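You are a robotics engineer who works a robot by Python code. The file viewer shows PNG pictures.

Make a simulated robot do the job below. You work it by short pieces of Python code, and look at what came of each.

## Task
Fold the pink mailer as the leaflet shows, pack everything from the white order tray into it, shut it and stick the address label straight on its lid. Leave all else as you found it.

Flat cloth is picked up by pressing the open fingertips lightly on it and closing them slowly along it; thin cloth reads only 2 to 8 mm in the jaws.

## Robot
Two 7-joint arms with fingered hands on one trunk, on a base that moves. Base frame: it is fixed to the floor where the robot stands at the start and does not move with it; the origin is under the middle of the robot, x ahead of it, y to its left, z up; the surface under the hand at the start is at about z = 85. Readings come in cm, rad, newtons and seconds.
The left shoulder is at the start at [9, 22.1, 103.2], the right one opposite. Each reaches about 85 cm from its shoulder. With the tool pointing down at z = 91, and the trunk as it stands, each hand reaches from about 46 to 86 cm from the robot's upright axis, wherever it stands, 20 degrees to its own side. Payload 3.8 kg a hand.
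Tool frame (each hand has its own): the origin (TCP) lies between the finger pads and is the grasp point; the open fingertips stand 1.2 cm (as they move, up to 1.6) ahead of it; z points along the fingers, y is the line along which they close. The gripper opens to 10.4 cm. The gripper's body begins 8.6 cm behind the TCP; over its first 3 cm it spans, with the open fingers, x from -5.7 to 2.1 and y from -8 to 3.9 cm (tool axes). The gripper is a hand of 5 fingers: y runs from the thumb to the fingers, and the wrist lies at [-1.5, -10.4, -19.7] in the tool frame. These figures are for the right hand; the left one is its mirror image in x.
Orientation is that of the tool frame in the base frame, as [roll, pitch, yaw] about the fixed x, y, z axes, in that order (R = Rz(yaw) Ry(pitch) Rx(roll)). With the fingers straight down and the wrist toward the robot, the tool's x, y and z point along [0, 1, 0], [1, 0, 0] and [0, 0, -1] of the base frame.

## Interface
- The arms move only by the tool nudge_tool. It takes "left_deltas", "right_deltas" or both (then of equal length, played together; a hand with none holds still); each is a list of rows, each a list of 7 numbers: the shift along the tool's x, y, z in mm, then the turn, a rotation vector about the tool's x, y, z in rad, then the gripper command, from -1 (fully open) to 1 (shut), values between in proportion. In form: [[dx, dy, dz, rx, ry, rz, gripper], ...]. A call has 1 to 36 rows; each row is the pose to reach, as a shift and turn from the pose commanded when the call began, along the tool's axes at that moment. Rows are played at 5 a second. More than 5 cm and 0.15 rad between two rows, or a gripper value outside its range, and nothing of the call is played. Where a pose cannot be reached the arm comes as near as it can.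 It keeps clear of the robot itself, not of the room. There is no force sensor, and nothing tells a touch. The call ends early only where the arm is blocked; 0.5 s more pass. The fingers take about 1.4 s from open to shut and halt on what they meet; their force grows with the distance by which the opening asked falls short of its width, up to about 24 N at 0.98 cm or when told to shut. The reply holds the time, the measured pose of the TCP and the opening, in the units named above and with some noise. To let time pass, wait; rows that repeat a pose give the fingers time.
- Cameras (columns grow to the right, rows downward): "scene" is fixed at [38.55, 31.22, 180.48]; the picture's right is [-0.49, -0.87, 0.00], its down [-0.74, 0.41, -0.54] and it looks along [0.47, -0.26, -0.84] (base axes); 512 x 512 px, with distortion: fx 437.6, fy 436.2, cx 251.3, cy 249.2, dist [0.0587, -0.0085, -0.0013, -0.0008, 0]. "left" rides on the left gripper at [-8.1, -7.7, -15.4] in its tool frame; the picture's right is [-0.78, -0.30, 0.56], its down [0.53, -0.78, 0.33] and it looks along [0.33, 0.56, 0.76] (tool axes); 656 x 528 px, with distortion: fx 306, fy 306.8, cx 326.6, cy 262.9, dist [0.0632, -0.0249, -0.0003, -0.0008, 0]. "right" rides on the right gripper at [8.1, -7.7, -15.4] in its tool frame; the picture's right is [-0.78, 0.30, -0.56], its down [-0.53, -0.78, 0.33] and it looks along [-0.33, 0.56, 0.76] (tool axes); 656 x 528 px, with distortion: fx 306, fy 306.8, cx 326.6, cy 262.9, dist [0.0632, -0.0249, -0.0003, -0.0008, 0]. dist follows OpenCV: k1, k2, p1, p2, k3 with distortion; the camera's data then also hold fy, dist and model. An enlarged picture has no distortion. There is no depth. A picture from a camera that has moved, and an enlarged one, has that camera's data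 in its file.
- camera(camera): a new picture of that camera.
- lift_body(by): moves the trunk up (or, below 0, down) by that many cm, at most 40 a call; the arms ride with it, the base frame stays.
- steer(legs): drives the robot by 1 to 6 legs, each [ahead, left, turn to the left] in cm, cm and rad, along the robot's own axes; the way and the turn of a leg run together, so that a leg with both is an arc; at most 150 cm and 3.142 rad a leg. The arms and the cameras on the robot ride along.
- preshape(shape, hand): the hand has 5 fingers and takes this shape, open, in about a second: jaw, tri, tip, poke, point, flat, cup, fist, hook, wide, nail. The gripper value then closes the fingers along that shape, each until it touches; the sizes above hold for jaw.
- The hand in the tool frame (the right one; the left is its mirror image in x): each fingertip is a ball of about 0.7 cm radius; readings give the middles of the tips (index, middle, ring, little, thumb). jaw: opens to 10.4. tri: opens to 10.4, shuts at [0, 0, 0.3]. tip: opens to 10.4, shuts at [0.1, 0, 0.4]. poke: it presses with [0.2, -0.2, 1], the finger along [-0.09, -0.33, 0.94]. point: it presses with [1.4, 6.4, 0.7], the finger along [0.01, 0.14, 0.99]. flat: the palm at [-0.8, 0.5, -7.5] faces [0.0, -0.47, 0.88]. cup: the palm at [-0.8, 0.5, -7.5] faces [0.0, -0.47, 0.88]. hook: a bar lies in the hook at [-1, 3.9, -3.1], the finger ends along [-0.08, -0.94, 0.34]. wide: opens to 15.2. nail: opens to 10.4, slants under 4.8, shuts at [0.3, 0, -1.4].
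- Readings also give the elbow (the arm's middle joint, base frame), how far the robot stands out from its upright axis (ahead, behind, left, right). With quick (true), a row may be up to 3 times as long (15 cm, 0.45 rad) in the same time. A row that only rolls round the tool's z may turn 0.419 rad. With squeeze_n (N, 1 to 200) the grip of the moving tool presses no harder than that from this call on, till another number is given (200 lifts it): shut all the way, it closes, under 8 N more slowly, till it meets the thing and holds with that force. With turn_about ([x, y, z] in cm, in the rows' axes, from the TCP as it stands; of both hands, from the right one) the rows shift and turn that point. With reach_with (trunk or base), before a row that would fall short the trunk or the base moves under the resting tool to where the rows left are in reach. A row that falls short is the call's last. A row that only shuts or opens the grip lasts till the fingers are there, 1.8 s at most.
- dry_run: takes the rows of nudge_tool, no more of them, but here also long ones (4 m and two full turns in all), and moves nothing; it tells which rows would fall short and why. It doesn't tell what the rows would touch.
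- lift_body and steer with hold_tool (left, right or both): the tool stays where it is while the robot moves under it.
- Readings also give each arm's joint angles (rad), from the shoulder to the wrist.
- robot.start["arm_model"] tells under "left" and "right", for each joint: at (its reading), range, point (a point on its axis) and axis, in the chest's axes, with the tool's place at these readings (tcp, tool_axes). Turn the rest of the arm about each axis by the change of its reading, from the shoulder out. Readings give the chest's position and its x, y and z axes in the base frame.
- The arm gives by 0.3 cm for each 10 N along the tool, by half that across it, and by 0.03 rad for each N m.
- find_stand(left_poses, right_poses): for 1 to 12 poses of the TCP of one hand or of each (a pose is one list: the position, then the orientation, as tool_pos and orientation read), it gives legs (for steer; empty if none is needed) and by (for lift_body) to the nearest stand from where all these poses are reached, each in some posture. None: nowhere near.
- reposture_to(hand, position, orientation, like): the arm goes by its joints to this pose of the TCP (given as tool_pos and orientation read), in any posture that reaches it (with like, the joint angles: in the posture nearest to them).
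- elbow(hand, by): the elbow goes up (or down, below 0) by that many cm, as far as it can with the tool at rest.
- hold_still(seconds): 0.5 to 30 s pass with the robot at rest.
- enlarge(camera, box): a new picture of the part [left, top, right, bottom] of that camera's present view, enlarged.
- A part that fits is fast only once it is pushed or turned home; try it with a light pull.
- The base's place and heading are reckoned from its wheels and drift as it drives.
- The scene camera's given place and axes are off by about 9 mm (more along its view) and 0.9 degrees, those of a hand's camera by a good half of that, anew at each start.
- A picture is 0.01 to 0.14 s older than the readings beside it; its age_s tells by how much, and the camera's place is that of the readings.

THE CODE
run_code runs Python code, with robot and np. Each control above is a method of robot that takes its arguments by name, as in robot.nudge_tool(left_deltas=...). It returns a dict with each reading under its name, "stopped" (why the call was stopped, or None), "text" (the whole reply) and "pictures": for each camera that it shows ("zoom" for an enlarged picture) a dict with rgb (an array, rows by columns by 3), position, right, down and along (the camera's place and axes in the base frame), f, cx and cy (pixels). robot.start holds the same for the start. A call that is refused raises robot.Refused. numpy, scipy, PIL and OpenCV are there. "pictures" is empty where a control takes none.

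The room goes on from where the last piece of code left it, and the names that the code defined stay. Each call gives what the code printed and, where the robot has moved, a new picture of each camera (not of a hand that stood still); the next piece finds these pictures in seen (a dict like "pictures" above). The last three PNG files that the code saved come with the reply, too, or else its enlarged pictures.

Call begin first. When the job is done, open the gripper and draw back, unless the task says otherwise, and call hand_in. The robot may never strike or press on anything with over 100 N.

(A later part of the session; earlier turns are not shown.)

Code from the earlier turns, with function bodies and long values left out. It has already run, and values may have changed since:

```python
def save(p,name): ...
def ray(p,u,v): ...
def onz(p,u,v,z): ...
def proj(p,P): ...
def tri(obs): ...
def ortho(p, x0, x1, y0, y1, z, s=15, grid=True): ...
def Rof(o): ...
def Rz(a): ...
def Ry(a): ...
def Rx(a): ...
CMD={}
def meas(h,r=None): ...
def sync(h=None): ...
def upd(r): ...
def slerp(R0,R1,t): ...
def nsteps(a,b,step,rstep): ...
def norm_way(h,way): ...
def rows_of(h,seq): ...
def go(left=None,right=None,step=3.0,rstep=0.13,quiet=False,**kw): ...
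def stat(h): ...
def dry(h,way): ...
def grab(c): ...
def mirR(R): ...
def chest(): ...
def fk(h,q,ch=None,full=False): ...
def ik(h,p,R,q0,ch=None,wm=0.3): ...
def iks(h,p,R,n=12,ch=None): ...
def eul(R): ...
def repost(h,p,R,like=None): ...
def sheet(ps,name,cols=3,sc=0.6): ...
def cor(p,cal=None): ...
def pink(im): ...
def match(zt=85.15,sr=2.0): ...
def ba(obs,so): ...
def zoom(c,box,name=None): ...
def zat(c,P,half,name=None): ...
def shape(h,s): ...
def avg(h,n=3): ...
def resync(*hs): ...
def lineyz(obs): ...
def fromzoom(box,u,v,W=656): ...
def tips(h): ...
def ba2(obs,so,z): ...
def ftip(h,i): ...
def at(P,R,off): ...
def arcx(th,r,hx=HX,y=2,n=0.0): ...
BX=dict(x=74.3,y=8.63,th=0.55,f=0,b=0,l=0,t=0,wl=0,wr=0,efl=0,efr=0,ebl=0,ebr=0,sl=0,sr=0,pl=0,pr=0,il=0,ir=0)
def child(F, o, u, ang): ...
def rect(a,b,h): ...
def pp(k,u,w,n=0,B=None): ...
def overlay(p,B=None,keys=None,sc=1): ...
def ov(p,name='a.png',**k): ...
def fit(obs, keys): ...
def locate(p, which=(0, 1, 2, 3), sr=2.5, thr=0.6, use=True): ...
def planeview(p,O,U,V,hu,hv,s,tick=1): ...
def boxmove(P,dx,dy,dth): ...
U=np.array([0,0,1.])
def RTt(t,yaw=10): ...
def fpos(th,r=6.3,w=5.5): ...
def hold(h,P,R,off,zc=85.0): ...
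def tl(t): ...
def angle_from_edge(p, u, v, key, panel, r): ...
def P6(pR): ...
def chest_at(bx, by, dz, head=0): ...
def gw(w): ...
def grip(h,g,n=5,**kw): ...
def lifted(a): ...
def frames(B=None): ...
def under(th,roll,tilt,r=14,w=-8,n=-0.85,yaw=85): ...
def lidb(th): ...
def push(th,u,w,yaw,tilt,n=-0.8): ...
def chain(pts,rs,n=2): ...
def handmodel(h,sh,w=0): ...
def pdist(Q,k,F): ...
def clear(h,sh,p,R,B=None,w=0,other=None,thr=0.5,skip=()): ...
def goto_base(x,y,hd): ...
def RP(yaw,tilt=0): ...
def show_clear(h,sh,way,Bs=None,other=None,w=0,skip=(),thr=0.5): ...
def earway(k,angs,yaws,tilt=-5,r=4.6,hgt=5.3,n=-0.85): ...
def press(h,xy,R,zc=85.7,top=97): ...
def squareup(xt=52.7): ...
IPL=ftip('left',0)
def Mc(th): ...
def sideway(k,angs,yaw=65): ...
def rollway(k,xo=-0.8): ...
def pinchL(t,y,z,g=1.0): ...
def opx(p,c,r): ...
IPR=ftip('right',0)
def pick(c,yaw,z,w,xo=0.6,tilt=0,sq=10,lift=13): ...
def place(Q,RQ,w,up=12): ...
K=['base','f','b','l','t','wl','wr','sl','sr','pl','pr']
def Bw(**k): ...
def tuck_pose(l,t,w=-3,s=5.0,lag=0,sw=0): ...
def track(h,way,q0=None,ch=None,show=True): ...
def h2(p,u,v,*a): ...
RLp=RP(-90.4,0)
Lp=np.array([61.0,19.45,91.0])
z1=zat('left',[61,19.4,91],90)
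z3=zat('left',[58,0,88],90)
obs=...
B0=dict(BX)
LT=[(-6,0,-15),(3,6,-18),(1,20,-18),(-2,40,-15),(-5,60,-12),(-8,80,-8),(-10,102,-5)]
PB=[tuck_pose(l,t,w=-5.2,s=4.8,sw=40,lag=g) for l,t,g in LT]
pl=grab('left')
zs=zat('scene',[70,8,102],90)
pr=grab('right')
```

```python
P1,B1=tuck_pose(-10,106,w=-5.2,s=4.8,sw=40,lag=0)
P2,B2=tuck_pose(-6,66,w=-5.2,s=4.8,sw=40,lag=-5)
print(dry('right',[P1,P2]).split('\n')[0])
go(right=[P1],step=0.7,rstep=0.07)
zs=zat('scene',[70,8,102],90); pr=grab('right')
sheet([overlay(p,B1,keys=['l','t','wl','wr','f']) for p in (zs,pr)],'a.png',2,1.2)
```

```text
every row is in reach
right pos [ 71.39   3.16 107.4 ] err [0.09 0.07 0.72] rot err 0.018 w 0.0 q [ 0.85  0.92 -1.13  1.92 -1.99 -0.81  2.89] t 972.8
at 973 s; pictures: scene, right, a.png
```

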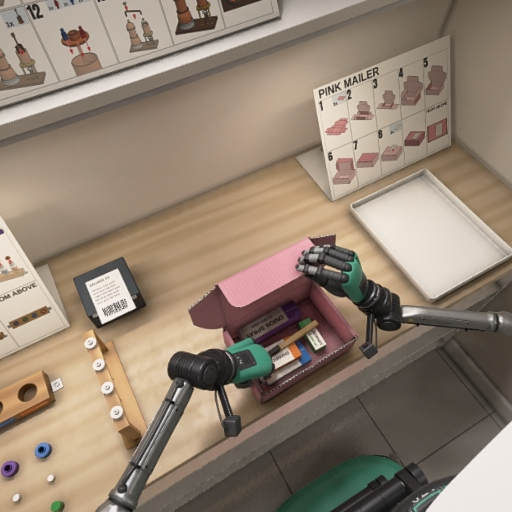

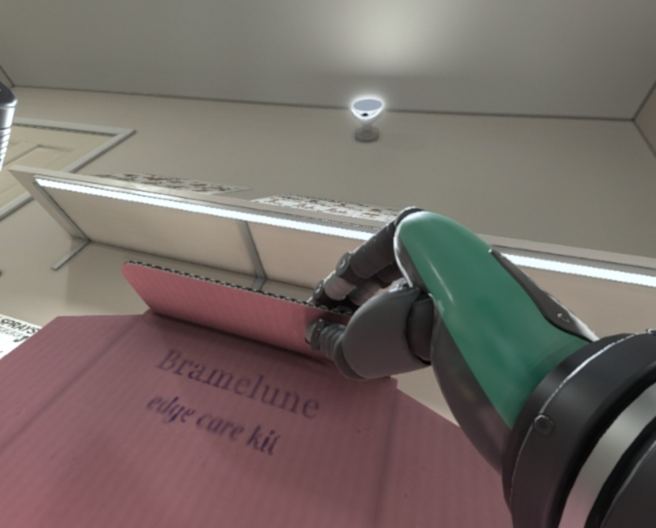

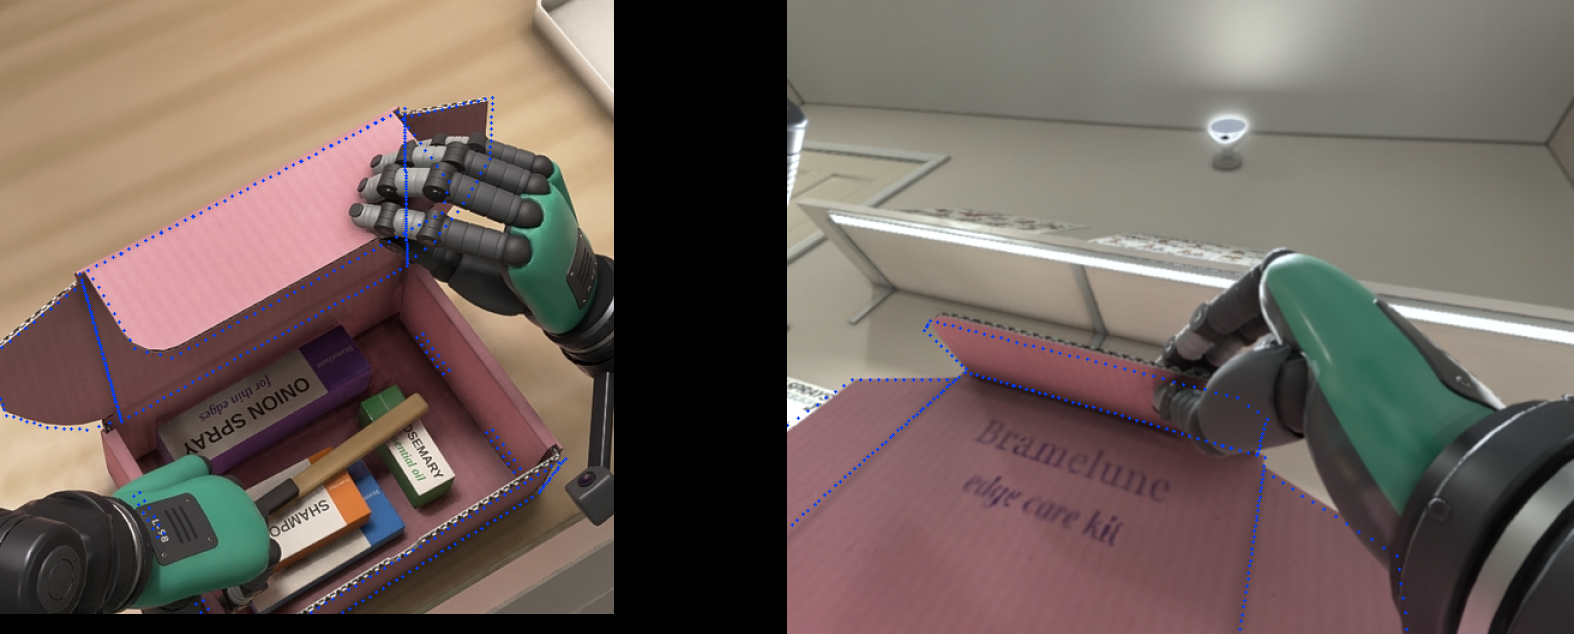

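```python
P2,B2=tuck_pose(-6,60,w=-5.2,s=4.8,sw=40,lag=-8)
out=[(P2[0]-5*P2[1][:,2],P2[1]),(np.array([68,-14,110.]),RP(45,40))]
print(dry('right',[P2]+out).split('\n')[0]); track('right',[P2]+out)
go(right=[P2],step=0.7,rstep=0.07); grip('right',gw(3.5),n=5)
go(right=out[:1],step=1.5); go(right=out[1:],step=2); resync('right')
zs=zat('scene',[70,8,102],90); pr=grab('right')
sheet([overlay(p,B2,keys=['l','t','wl','wr','f']) for p in (zs,pr)],'a.png',2,1.2)
```

```text
every row is in reach
   [ 0.46  0.68 -0.41  2.26  0.21 -0.39  0.93] e 0.00 m 0.26 [ 33. -31.  93.]
   [ 0.31  0.75 -0.21  2.39  0.42 -0.41  0.8 ] e 0.01 m 0.12 [ 29. -33.  94.]
   [ 0.36  0.91  0.22  2.12  1.62 -0.99 -0.36] e 0.00 m 0.39 [ 29. -37.  98.]
right pos [ 71.6    3.22 110.65] err [0.29 0.13 0.34] rot err 0.008 w 0.0 q [ 1.05  1.09 -1.07  2.25 -0.58 -0.48  2.11] t 975.8
right width 3.52 [[0.61, 2.47, 0.41], [-1.12, 2.44, 0.4], [-2.73, 2.41, -0.06], [-4.33, 2.72, -1.13], [0.02, -2.59, 0.28]]
right pos [ 68.04  -0.08 112.2 ] err [-0.04  0.13 -0.02] rot err 0.006 w 3.52 q [ 0.98  1.29 -0.98  2.39 -0.59 -0.47  2.22] t 979.8
right pos [ 68.09 -14.05 110.23] err [ 0.09 -0.05  0.23] rot err 0.006 w 3.57 q [ 0.31  1.09  0.2   2.12  1.75 -0.84 -0.38] t 984.1
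at 986 s; pictures: scene, right, a.png
```

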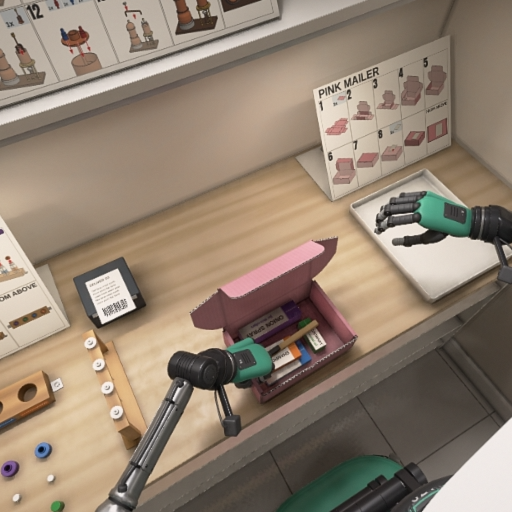

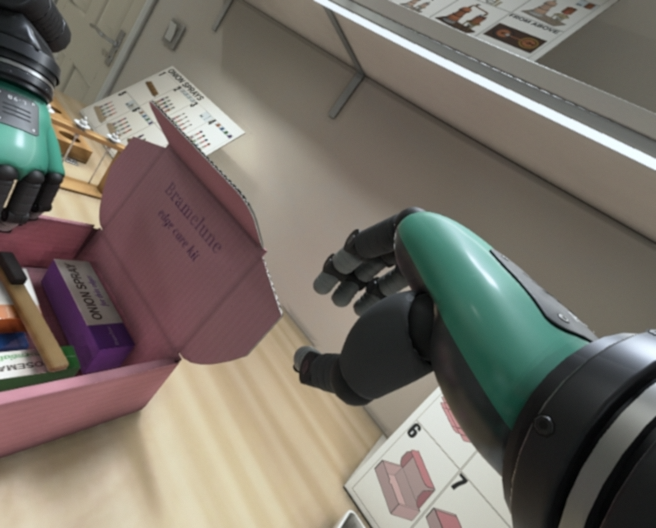

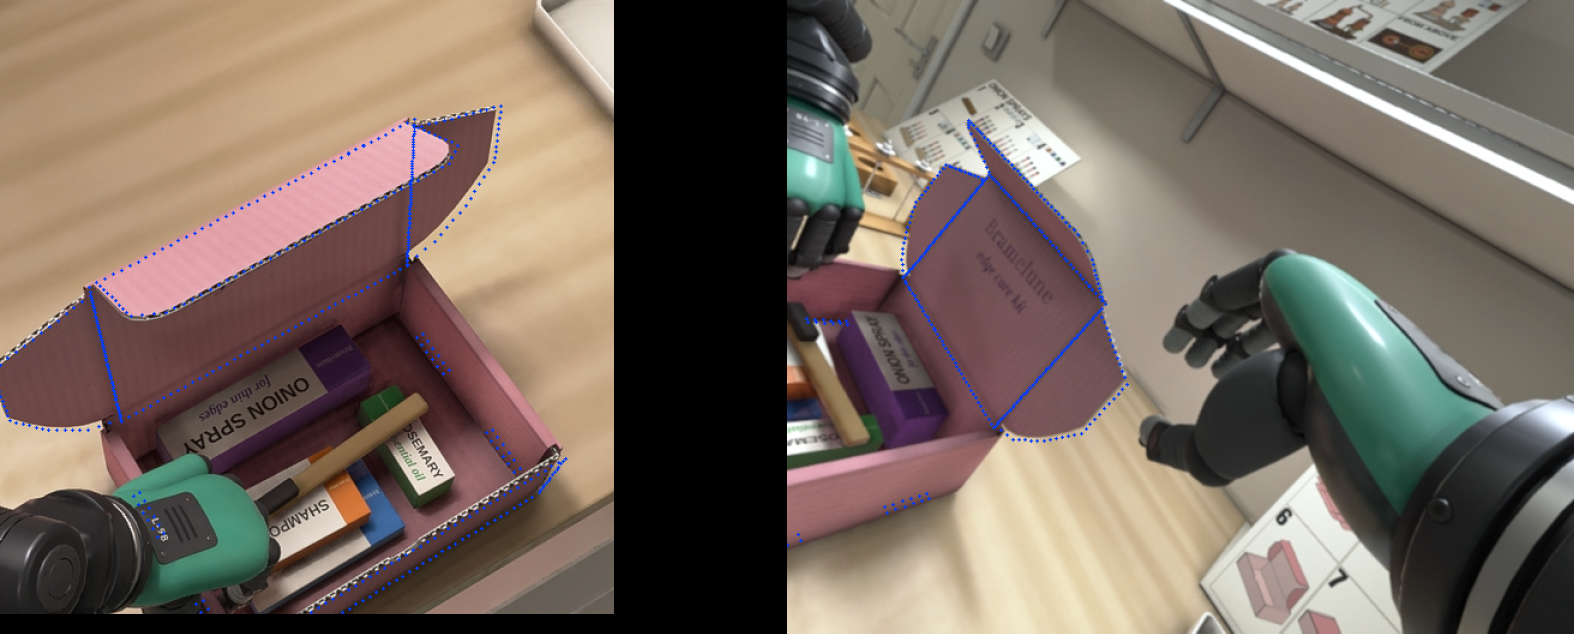

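```python
BX.update(t=60,l=-6)
def Rfing(phi,pitch,side='right',roll=0):
    # finger azimuth phi (deg), pitched down; handshake attitude
    z=np.array([np.cos(np.radians(phi))*np.cos(np.radians(pitch)),np.sin(np.radians(phi))*np.cos(np.radians(pitch)),-np.sin(np.radians(pitch))])
    y=np.array([np.sin(np.radians(phi)),-np.cos(np.radians(phi)),0.])*(1 if side=='right' else -1)
    return np.array([np.cross(y,z),y,z]).T@Rz(roll)
def wing_way(side,ths,u=4.4,w=5.6,pitch=28,phi0=103,phi1=62,l0=None,thend=112):
    k='wr' if side=='right' else 'wl'; sg=1 if side=='right' else -1; IP=IPR if side=='right' else IPL; l0=BX['l'] if l0 is None else l0
    out=[]
    for th in ths:
        l=l0+(14/21.5)*(w/u)*np.cos(np.radians(th))*max(0,min(th,23+.19*th))*0.9
        B=Bw(l=l,**{k:th}); phi=phi0+(phi1-phi0)*max(0,th)/thend
        R=Rfing(sg*phi+BX['th'],pitch,side)
        out.append((at(pp(k,u,sg*w,-0.85,B),R,IP),B))
    return out
WB=wing_way('right',[0,14,28,45,60,75,90,102,114])
pS,RS=WB[0][0]
app=[(np.array([66,-20,104.]),RS),(pS+[0,-7,2],RS),(pS+[1.5,-3.5,0.5],RS),(pS+[1.2,0,0],RS)]
track('right',app+[x[0] for x in WB])
show_clear('right','point',app+[x[0] for x in WB],Bs=[BX]*4+[x[1] for x in WB],other=('left','jaw',Lp,RLp,1.2),thr=0.8)
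```

```text
[ 0.41  0.97  0.13  1.67  2.   -1.36  0.28] e 0.00 m 0.65 [ 30. -38. 100.]
   [ 0.48  0.84 -0.03  1.62  1.87 -1.27  0.23] e 0.00 m 0.74 [ 32. -35.  97.]
   [ 0.52  0.78 -0.11  1.62  1.8  -1.21  0.25] e 0.00 m 0.79 [ 33. -34.  96.]
   [ 0.51  0.74 -0.16  1.69  1.74 -1.15  0.31] e 0.00 m 0.83 [ 33. -33.  95.]
   [ 0.46  0.76 -0.13  1.74  1.74 -1.15  0.32] e 0.00 m 0.77 [ 32. -33.  95.]
   [ 0.29  0.78 -0.02  1.92  1.67 -1.06  0.44] e 0.00 m 0.60 [ 29. -34.  94.]
   [ 0.13  0.79  0.05  2.07  1.57 -0.96  0.56] e 0.00 m 0.44 [ 26. -35.  94.]
   [ 0.02  0.83  0.07  2.21  1.41 -0.82  0.75] e 0.00 m 0.30 [ 23. -35.  95.]
   [-0.05  0.95  0.02  2.31  1.2  -0.66  1.03] e 0.00 m 0.20 [ 23. -37.  97.]
   [-0.03  0.82 -0.01  2.39  0.91 -0.76  1.24] e 0.01 m 0.12 [ 22. -35.  94.]
   [ 0.02  0.69 -0.09  2.45  0.65 -0.88  1.38] e 0.01 m 0.07 [ 23. -32.  92.]
   [ 0.07  0.59 -0.18  2.46  0.45 -0.97  1.47] e 0.01 m 0.05 [ 24. -29.  90.]
   [ 0.13  0.5  -0.28  2.45  0.27 -1.05  1.55] e 0.01 m 0.06 [ 25. -27.  88.]
  3 ['thumb-wr 0.1']
  4 ['index-wr -0.3']
  5 ['index-wr 0.2', 'thumb-wr 0.7']
  6 ['index-wr 0.1', 'thumb-wr 0.3']
  7 ['index-wr 0.1', 'thumb-wr 0.4']
  8 ['index-wr 0.1', 'thumb-wr 0.7']
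  9 ['index-wr 0.1']
  10 ['index-wr 0.1']
  11 ['index-wr 0.0']
  12 ['index-wr 0.0']
at 986 s; pictures: scene
```

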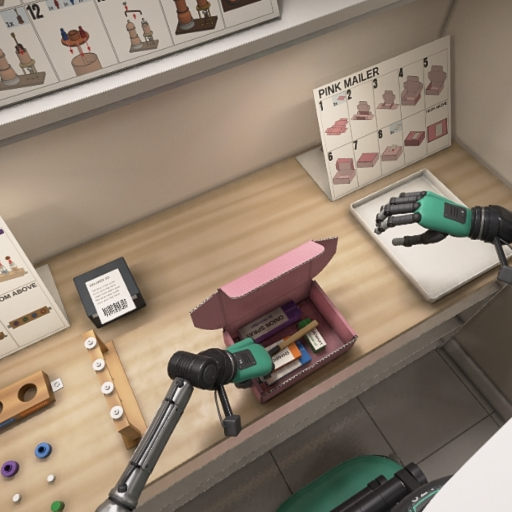

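```python
WB=wing_way('right',[0,14,28,45,60,75,90,102,114],u=4.8,w=6.0,pitch=32,phi0=106,phi1=70)
pS,RS=WB[0][0]
app=[(np.array([66,-20,104.]),RS),(pS+[0,-7,2],RS),(pS+[1.2,-3.5,0.5],RS),(pS+[0.8,-0.3,0],RS)]
track('right',app+[x[0] for x in WB][-3:])
show_clear('right','point',app+[x[0] for x in WB],Bs=[BX]*4+[x[1] for x in WB],other=('left','jaw',Lp,RLp,1.2),thr=0.6)
go(right=app[:1]); shape('right','point'); go(right=app[1:3],step=2); resync('right'); go(right=app[3:],step=1)
pr=grab('right'); zs=zat('scene',[72,-4,100],60)
sheet([overlay(p,keys=['l','t','wl','wr','f']) for p in (zs,pr)],'a.png',2,1.2)
```

```text
[ 0.48  1.02  0.04  1.65  2.01 -1.37  0.22] e 0.00 m 0.63 [ 31. -39. 101.]
   [ 0.57  0.9  -0.11  1.58  1.9  -1.3   0.17] e 0.00 m 0.71 [ 33. -36.  99.]
   [ 0.6   0.83 -0.18  1.59  1.83 -1.25  0.2 ] e 0.00 m 0.76 [ 34. -35.  98.]
   [ 0.58  0.81 -0.21  1.66  1.78 -1.19  0.26] e 0.00 m 0.82 [ 34. -34.  97.]
   [ 0.09  0.93 -0.1   2.41  0.89 -0.81  1.33] e 0.01 m 0.10 [ 25. -37.  97.]
   [ 0.15  0.81 -0.17  2.43  0.72 -0.92  1.43] e 0.01 m 0.08 [ 26. -35.  94.]
   [ 0.23  0.71 -0.25  2.43  0.55 -1.02  1.5 ] e 0.01 m 0.08 [ 28. -32.  92.]
  4 ['index-wr -0.0']
  5 ['index-wr 0.2']
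  6 ['index-wr 0.1']
  7 ['index-wr 0.1']
  8 ['index-wr 0.1']
  9 ['index-wr 0.1']
  10 ['index-wr 0.0']
  11 ['index-wr 0.0']
  12 ['index-wr 0.0']
right pos [ 66.1  -19.93 103.93] err [ 0.1   0.07 -0.07] rot err 0.001 w 3.57 q [ 0.49  1.15 -0.07  1.65  2.15 -1.26  0.16] t 987.9
right point 0.0 [[1.39, 6.57, -0.25], [-0.9, -0.74, -5.16], [-2.51, -1.03, -6.02], [-3.78, -0.98, -6.12], [1.91, 3.43, -2.66]] None
right pos [ 70.96 -12.84  97.43] err [0.41 0.1  0.01] rot err 0.004 w 9.6 q [ 0.65  0.94 -0.33  1.58  1.96 -1.15  0.16] t 991.3
right pos [70.2  -9.7  96.63] err [ 0.05  0.04 -0.29] rot err 0.004 w 9.6 q [ 0.63  0.92 -0.36  1.66  1.91 -1.08  0.22] t 994.0
at 994 s; pictures: scene, right, a.png
```

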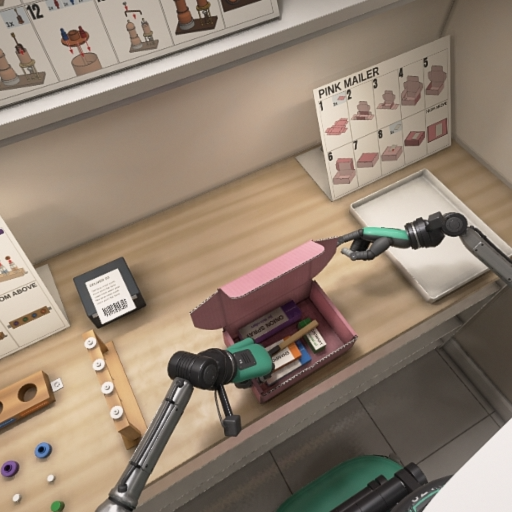

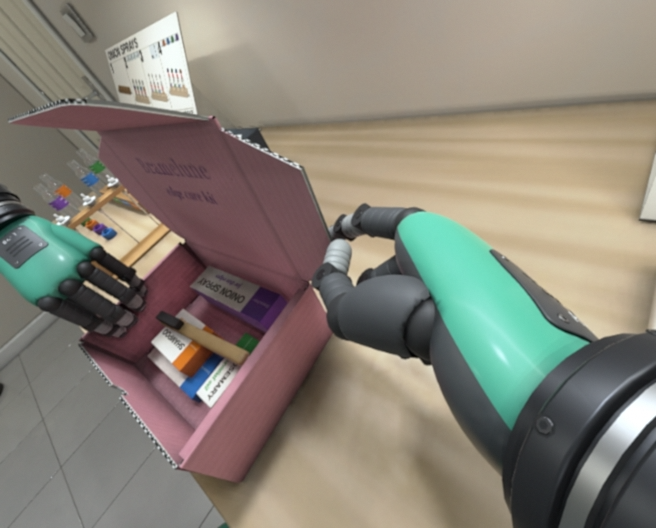

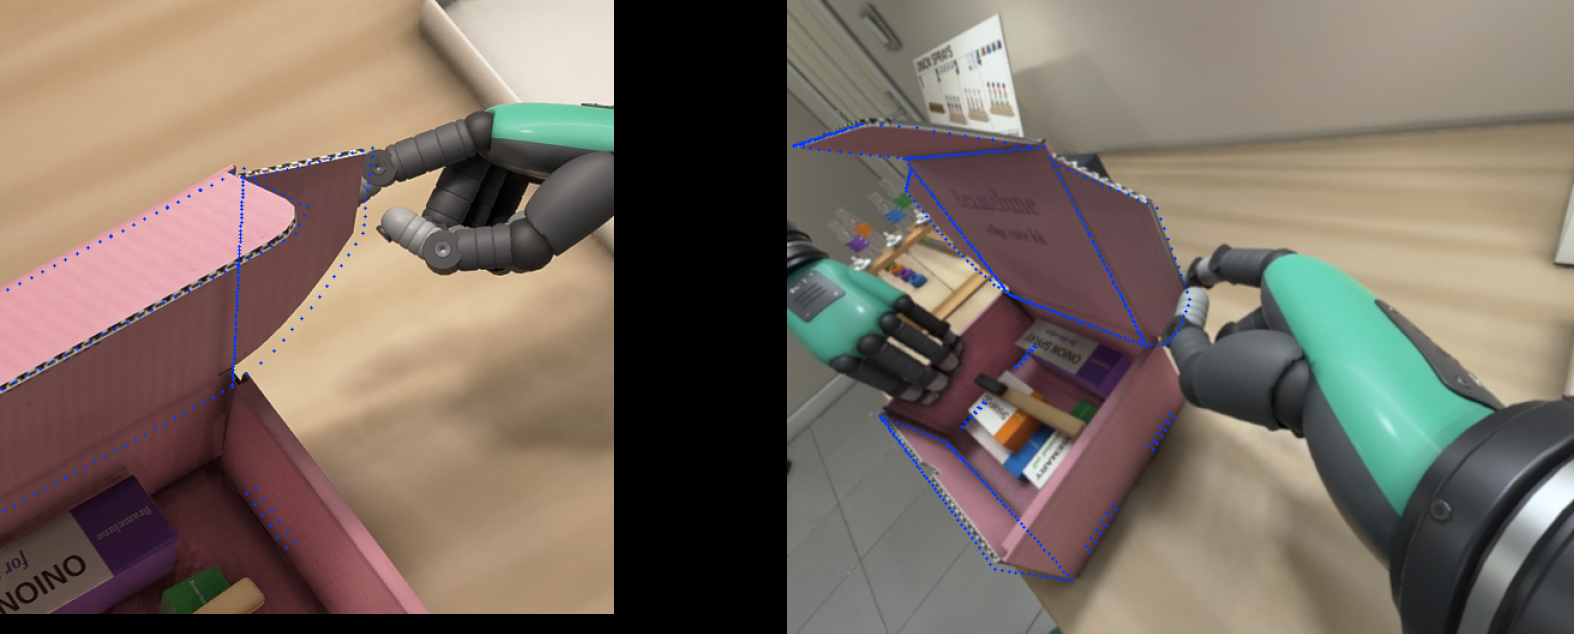

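```python
go(right=[x[0] for x in WB[:5]],step=0.8,rstep=0.07)
pr=grab('right'); zs=zat('scene',[70,0,100],75)
sheet([overlay(p,WB[4][1],keys=['l','t','wl','wr','f']) for p in (zs,pr)],'a.png',2,1.2); print(ftip('right',0))
```

```text
right pos [63.01 -6.01 96.73] err [ 0.08 -0.13 -0.05] rot err 0.005 w 9.6 q [ 0.07  1.39 -0.16  2.26  1.54 -0.39  0.93] t 997.2
[ 1.4   6.21 -0.08]
at 997 s; pictures: scene, right, a.png
```

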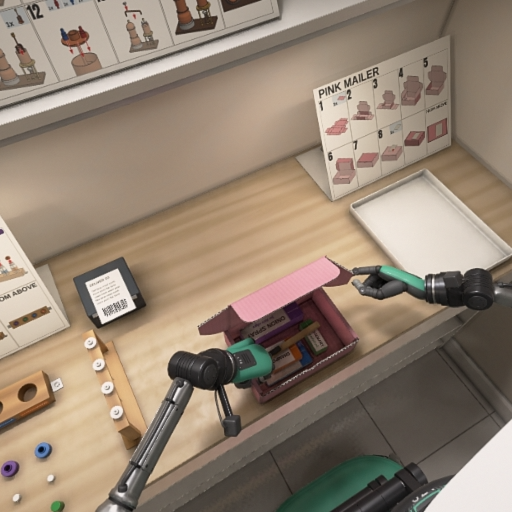

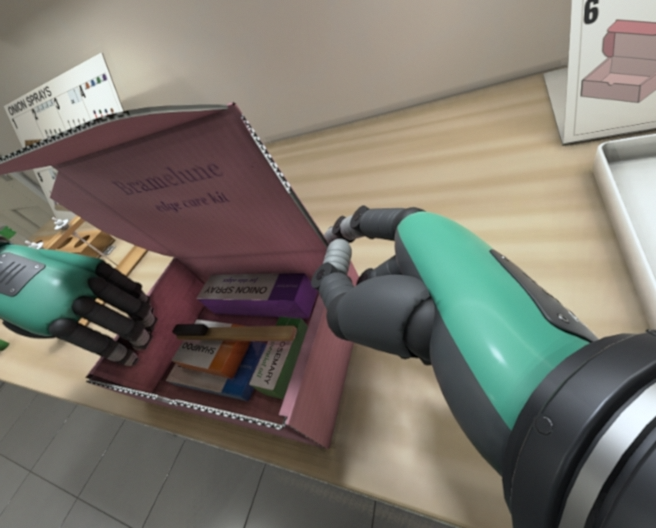

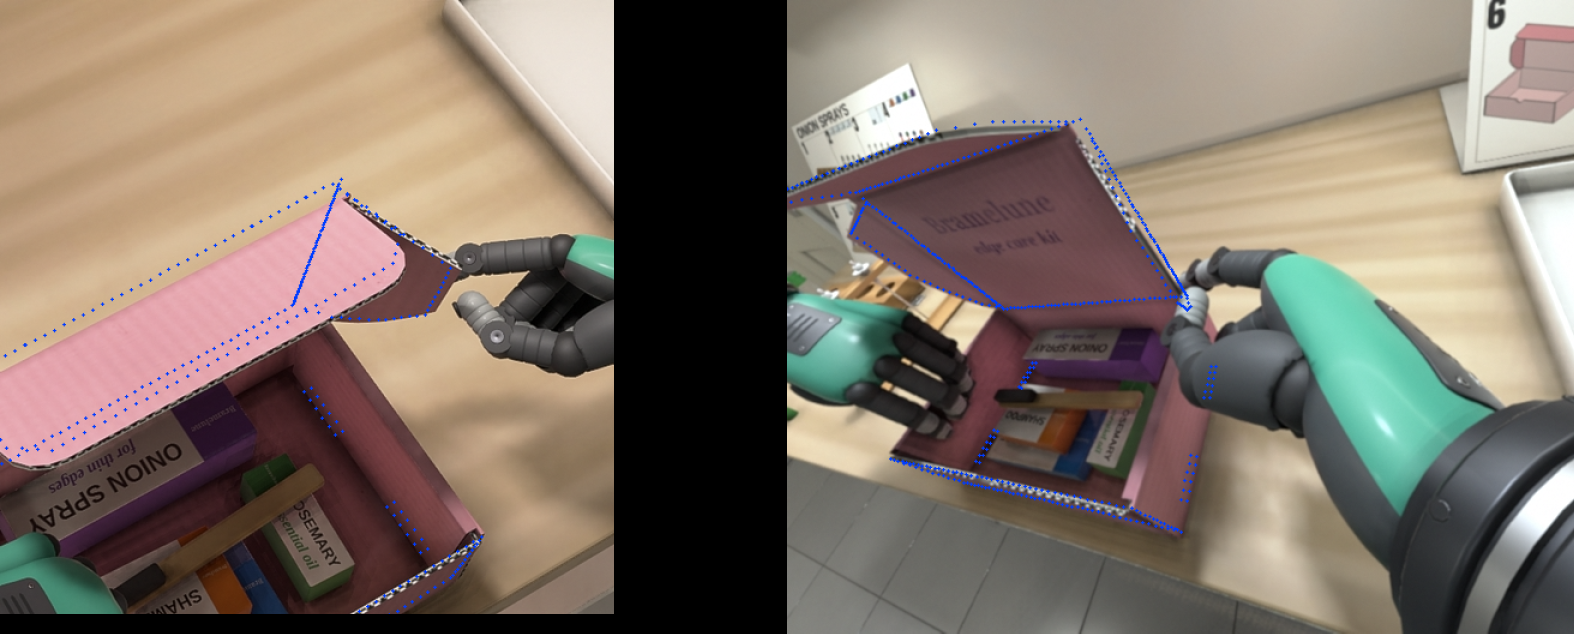

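```python
go(right=[x[0] for x in WB[5:]],step=0.8,rstep=0.07)
pr=grab('right'); zs=zat('scene',[70,0,100],75)
sheet([overlay(p,WB[-1][1],keys=['l','t','wl','wr','f']) for p in (zs,pr)],'a.png',2,1.2); print(ftip('right',0))
```

```text
right pos [64.9   0.3  98.19] err [-0.05 -0.1  -0.22] rot err 0.010 w 9.6 q [ 0.3   0.89 -0.35  2.43  0.55 -0.93  1.68] t 1000.1
[ 1.4   6.21 -0.08]
at 1000 s; pictures: scene, right, a.png
```

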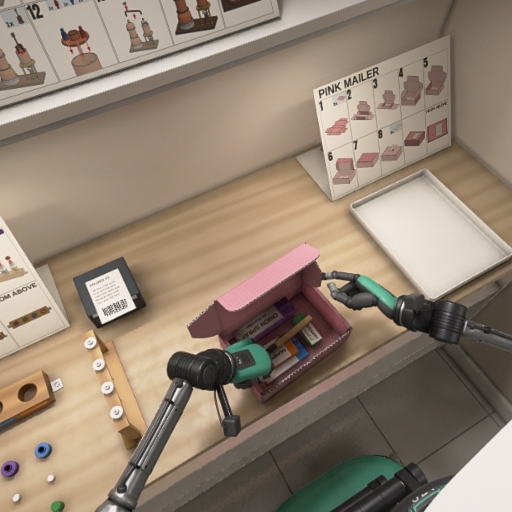

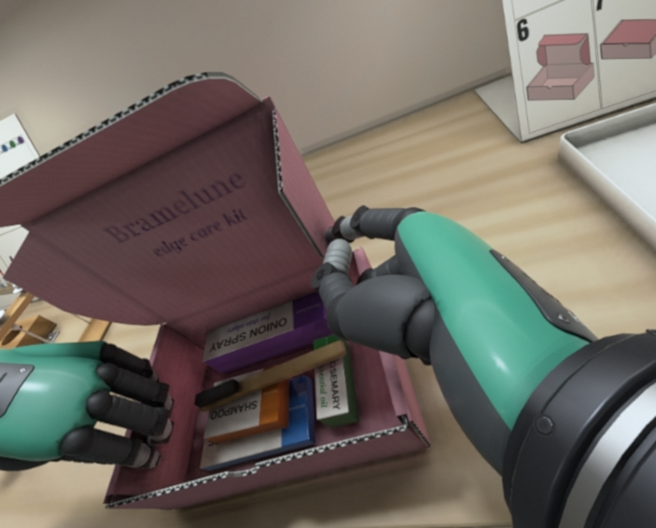

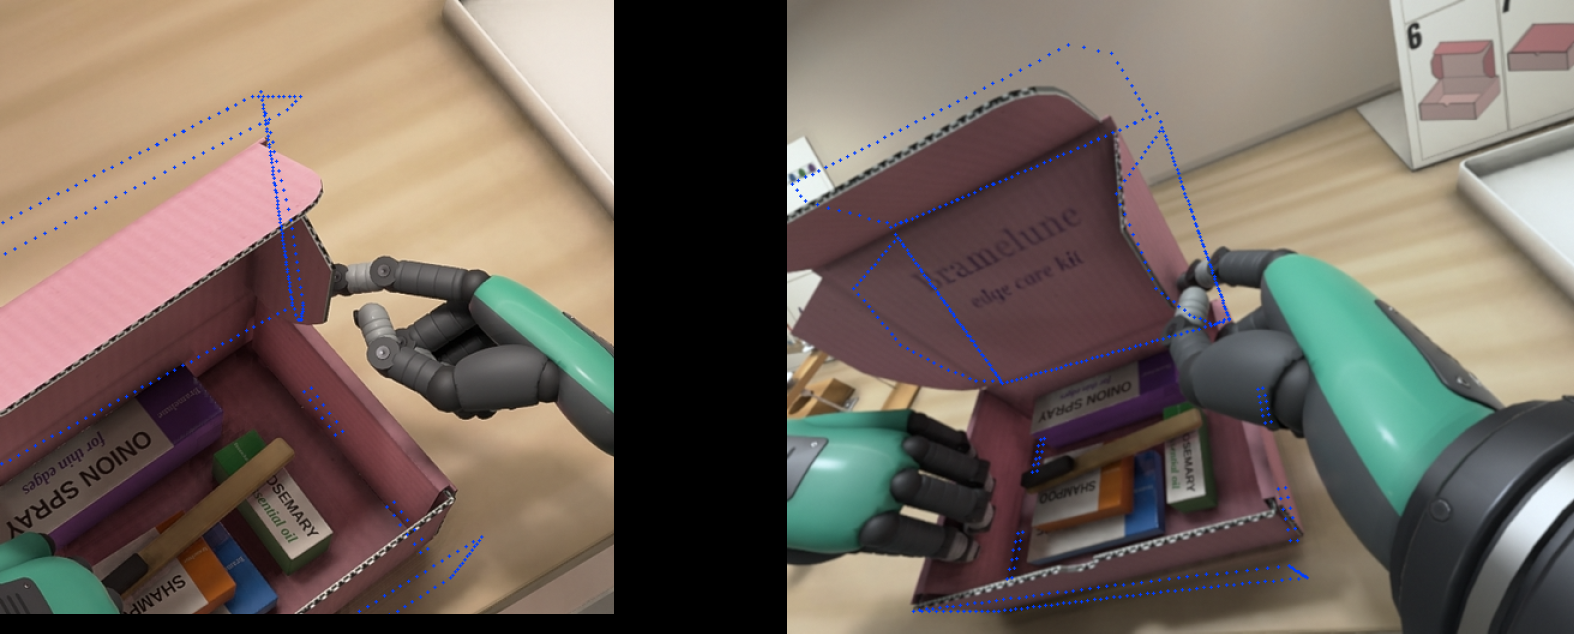

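```python
BX.update(wr=95)
obs=[(pr,270,98,'l',15,-10.77),(pr,281,190,'wr',6.5,12),(pr,410,423,'f',7.33,11.53),(pr,106,503,'f',7.33,-11.53),(pr,161,324,'sl',7.4,-7.75),(pr,429,446,'base',-7.63,-11.77),
(zs,263/1.2,142/1.2,'l',15,-10.77),(zs,456/1.2,492/1.2,'f',7.33,11.53),(zs,328/1.2,322/1.2,'wr',6.5,6.4),(zs,331/1.2,268/1.2,'wr',6.5,12)]
fit(obs,['x','y','th','l','wr'])
sheet([overlay(p,keys=['l','t','wl','wr','f','base']) for p in (zs,pr)],'a.png',2,1.2); stat('left')
```

```text
{'x': 66.36, 'y': 9.15, 'th': 7.44, 'l': -0.21, 'wr': 98.67} res [ 8.9  5.3  8.1  6.1 -1.7  1.2  0.6  4.6 -4.   2.2 -2.5 -3.2  1.2 -7.9 -2.7  5.2 -7.3  0.  -0.4 -2.1]
left pos [60.98 19.63 90.79] err [-0.02  0.18  0.19] rot err 0.001 w 0.05 q [ 1.59  1.04 -1.56  1.96  1.93 -1.02 -0.79] t 1000.1
at 1000 s; pictures: a.png
```

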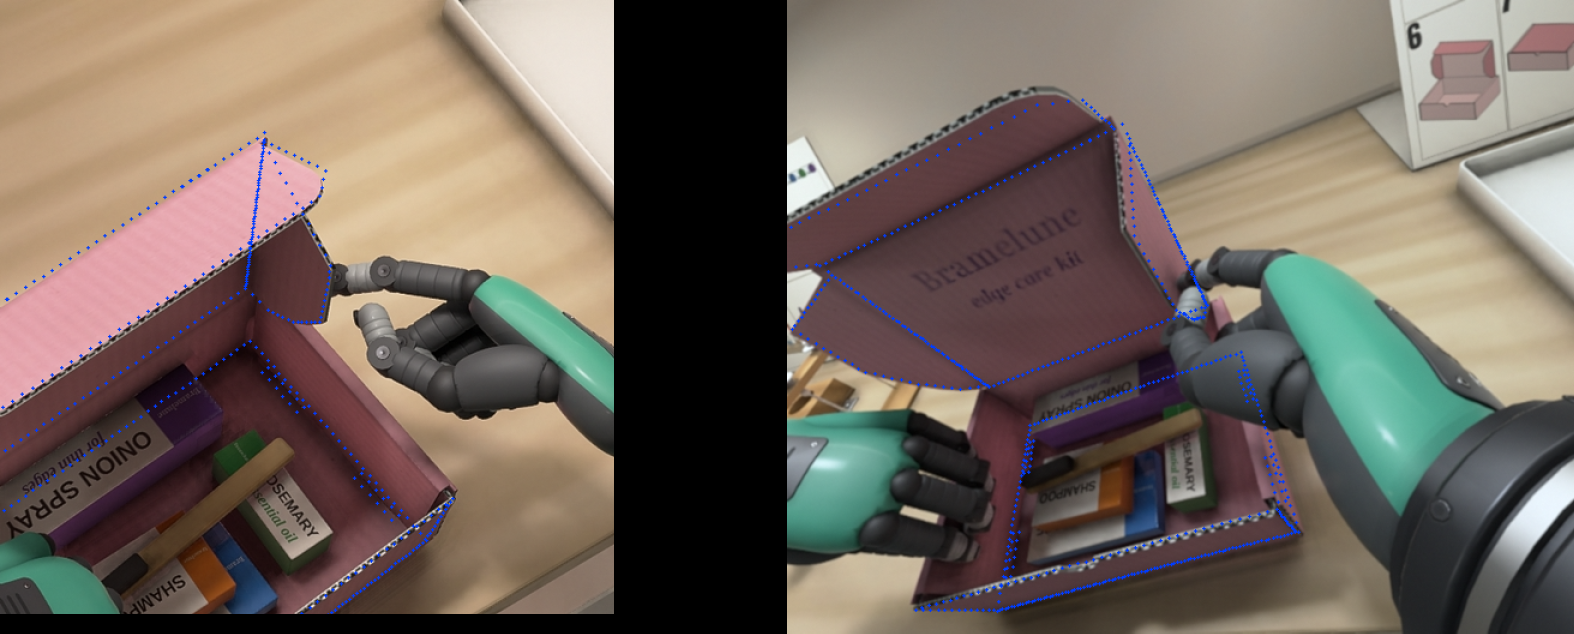

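```python
p,Rr=CMD['right']
out=[(p+[0,-3,0],Rr),(p+[-0.5,-7,0.5],Rr),(p+[-2,-15,4],Rr)]
print(dry('right',out).split('\n')[0])
go(right=out,step=1.2)
go(left=[(Lp,RLp)],quiet=True); grip('left',gw(3.4),n=5)
go(left=[(Lp+3*U,RLp),(Lp+[-1,6,12],RLp)],step=1.5); resync('left','right')
pr=grab('right'); pl=grab('left'); zs=zat('scene',[68,9,97],90)
BX.update(wr=58,l=-5)
ov(pr,'a.png',keys=K,sc=2); ov(pl,'b.png',keys=K,sc=2); ov(zs,'c.png',keys=K,sc=2)
```

```text
every row is in reach
right pos [ 62.96 -14.82 102.19] err [ 0.01 -0.22 -0.22] rot err 0.008 w 9.6 q [-0.46  1.09  0.65  2.39  1.32 -0.72  1.18] t 1003.7
left width 3.21 [[-0.58, 2.44, 0.45], [1.13, 2.4, 0.45], [2.84, 2.43, 0.0], [4.3, 2.72, -1.3], [-0.02, -2.45, 0.42]]
left pos [ 59.98  25.36 103.09] err [-0.02 -0.09  0.09] rot err 0.001 w 3.21 q [ 1.83  1.19 -1.45  1.96  2.15 -1.3  -0.81] t 1009.5
at 1011 s; pictures: scene, right, left, a.png, b.png, c.png
```

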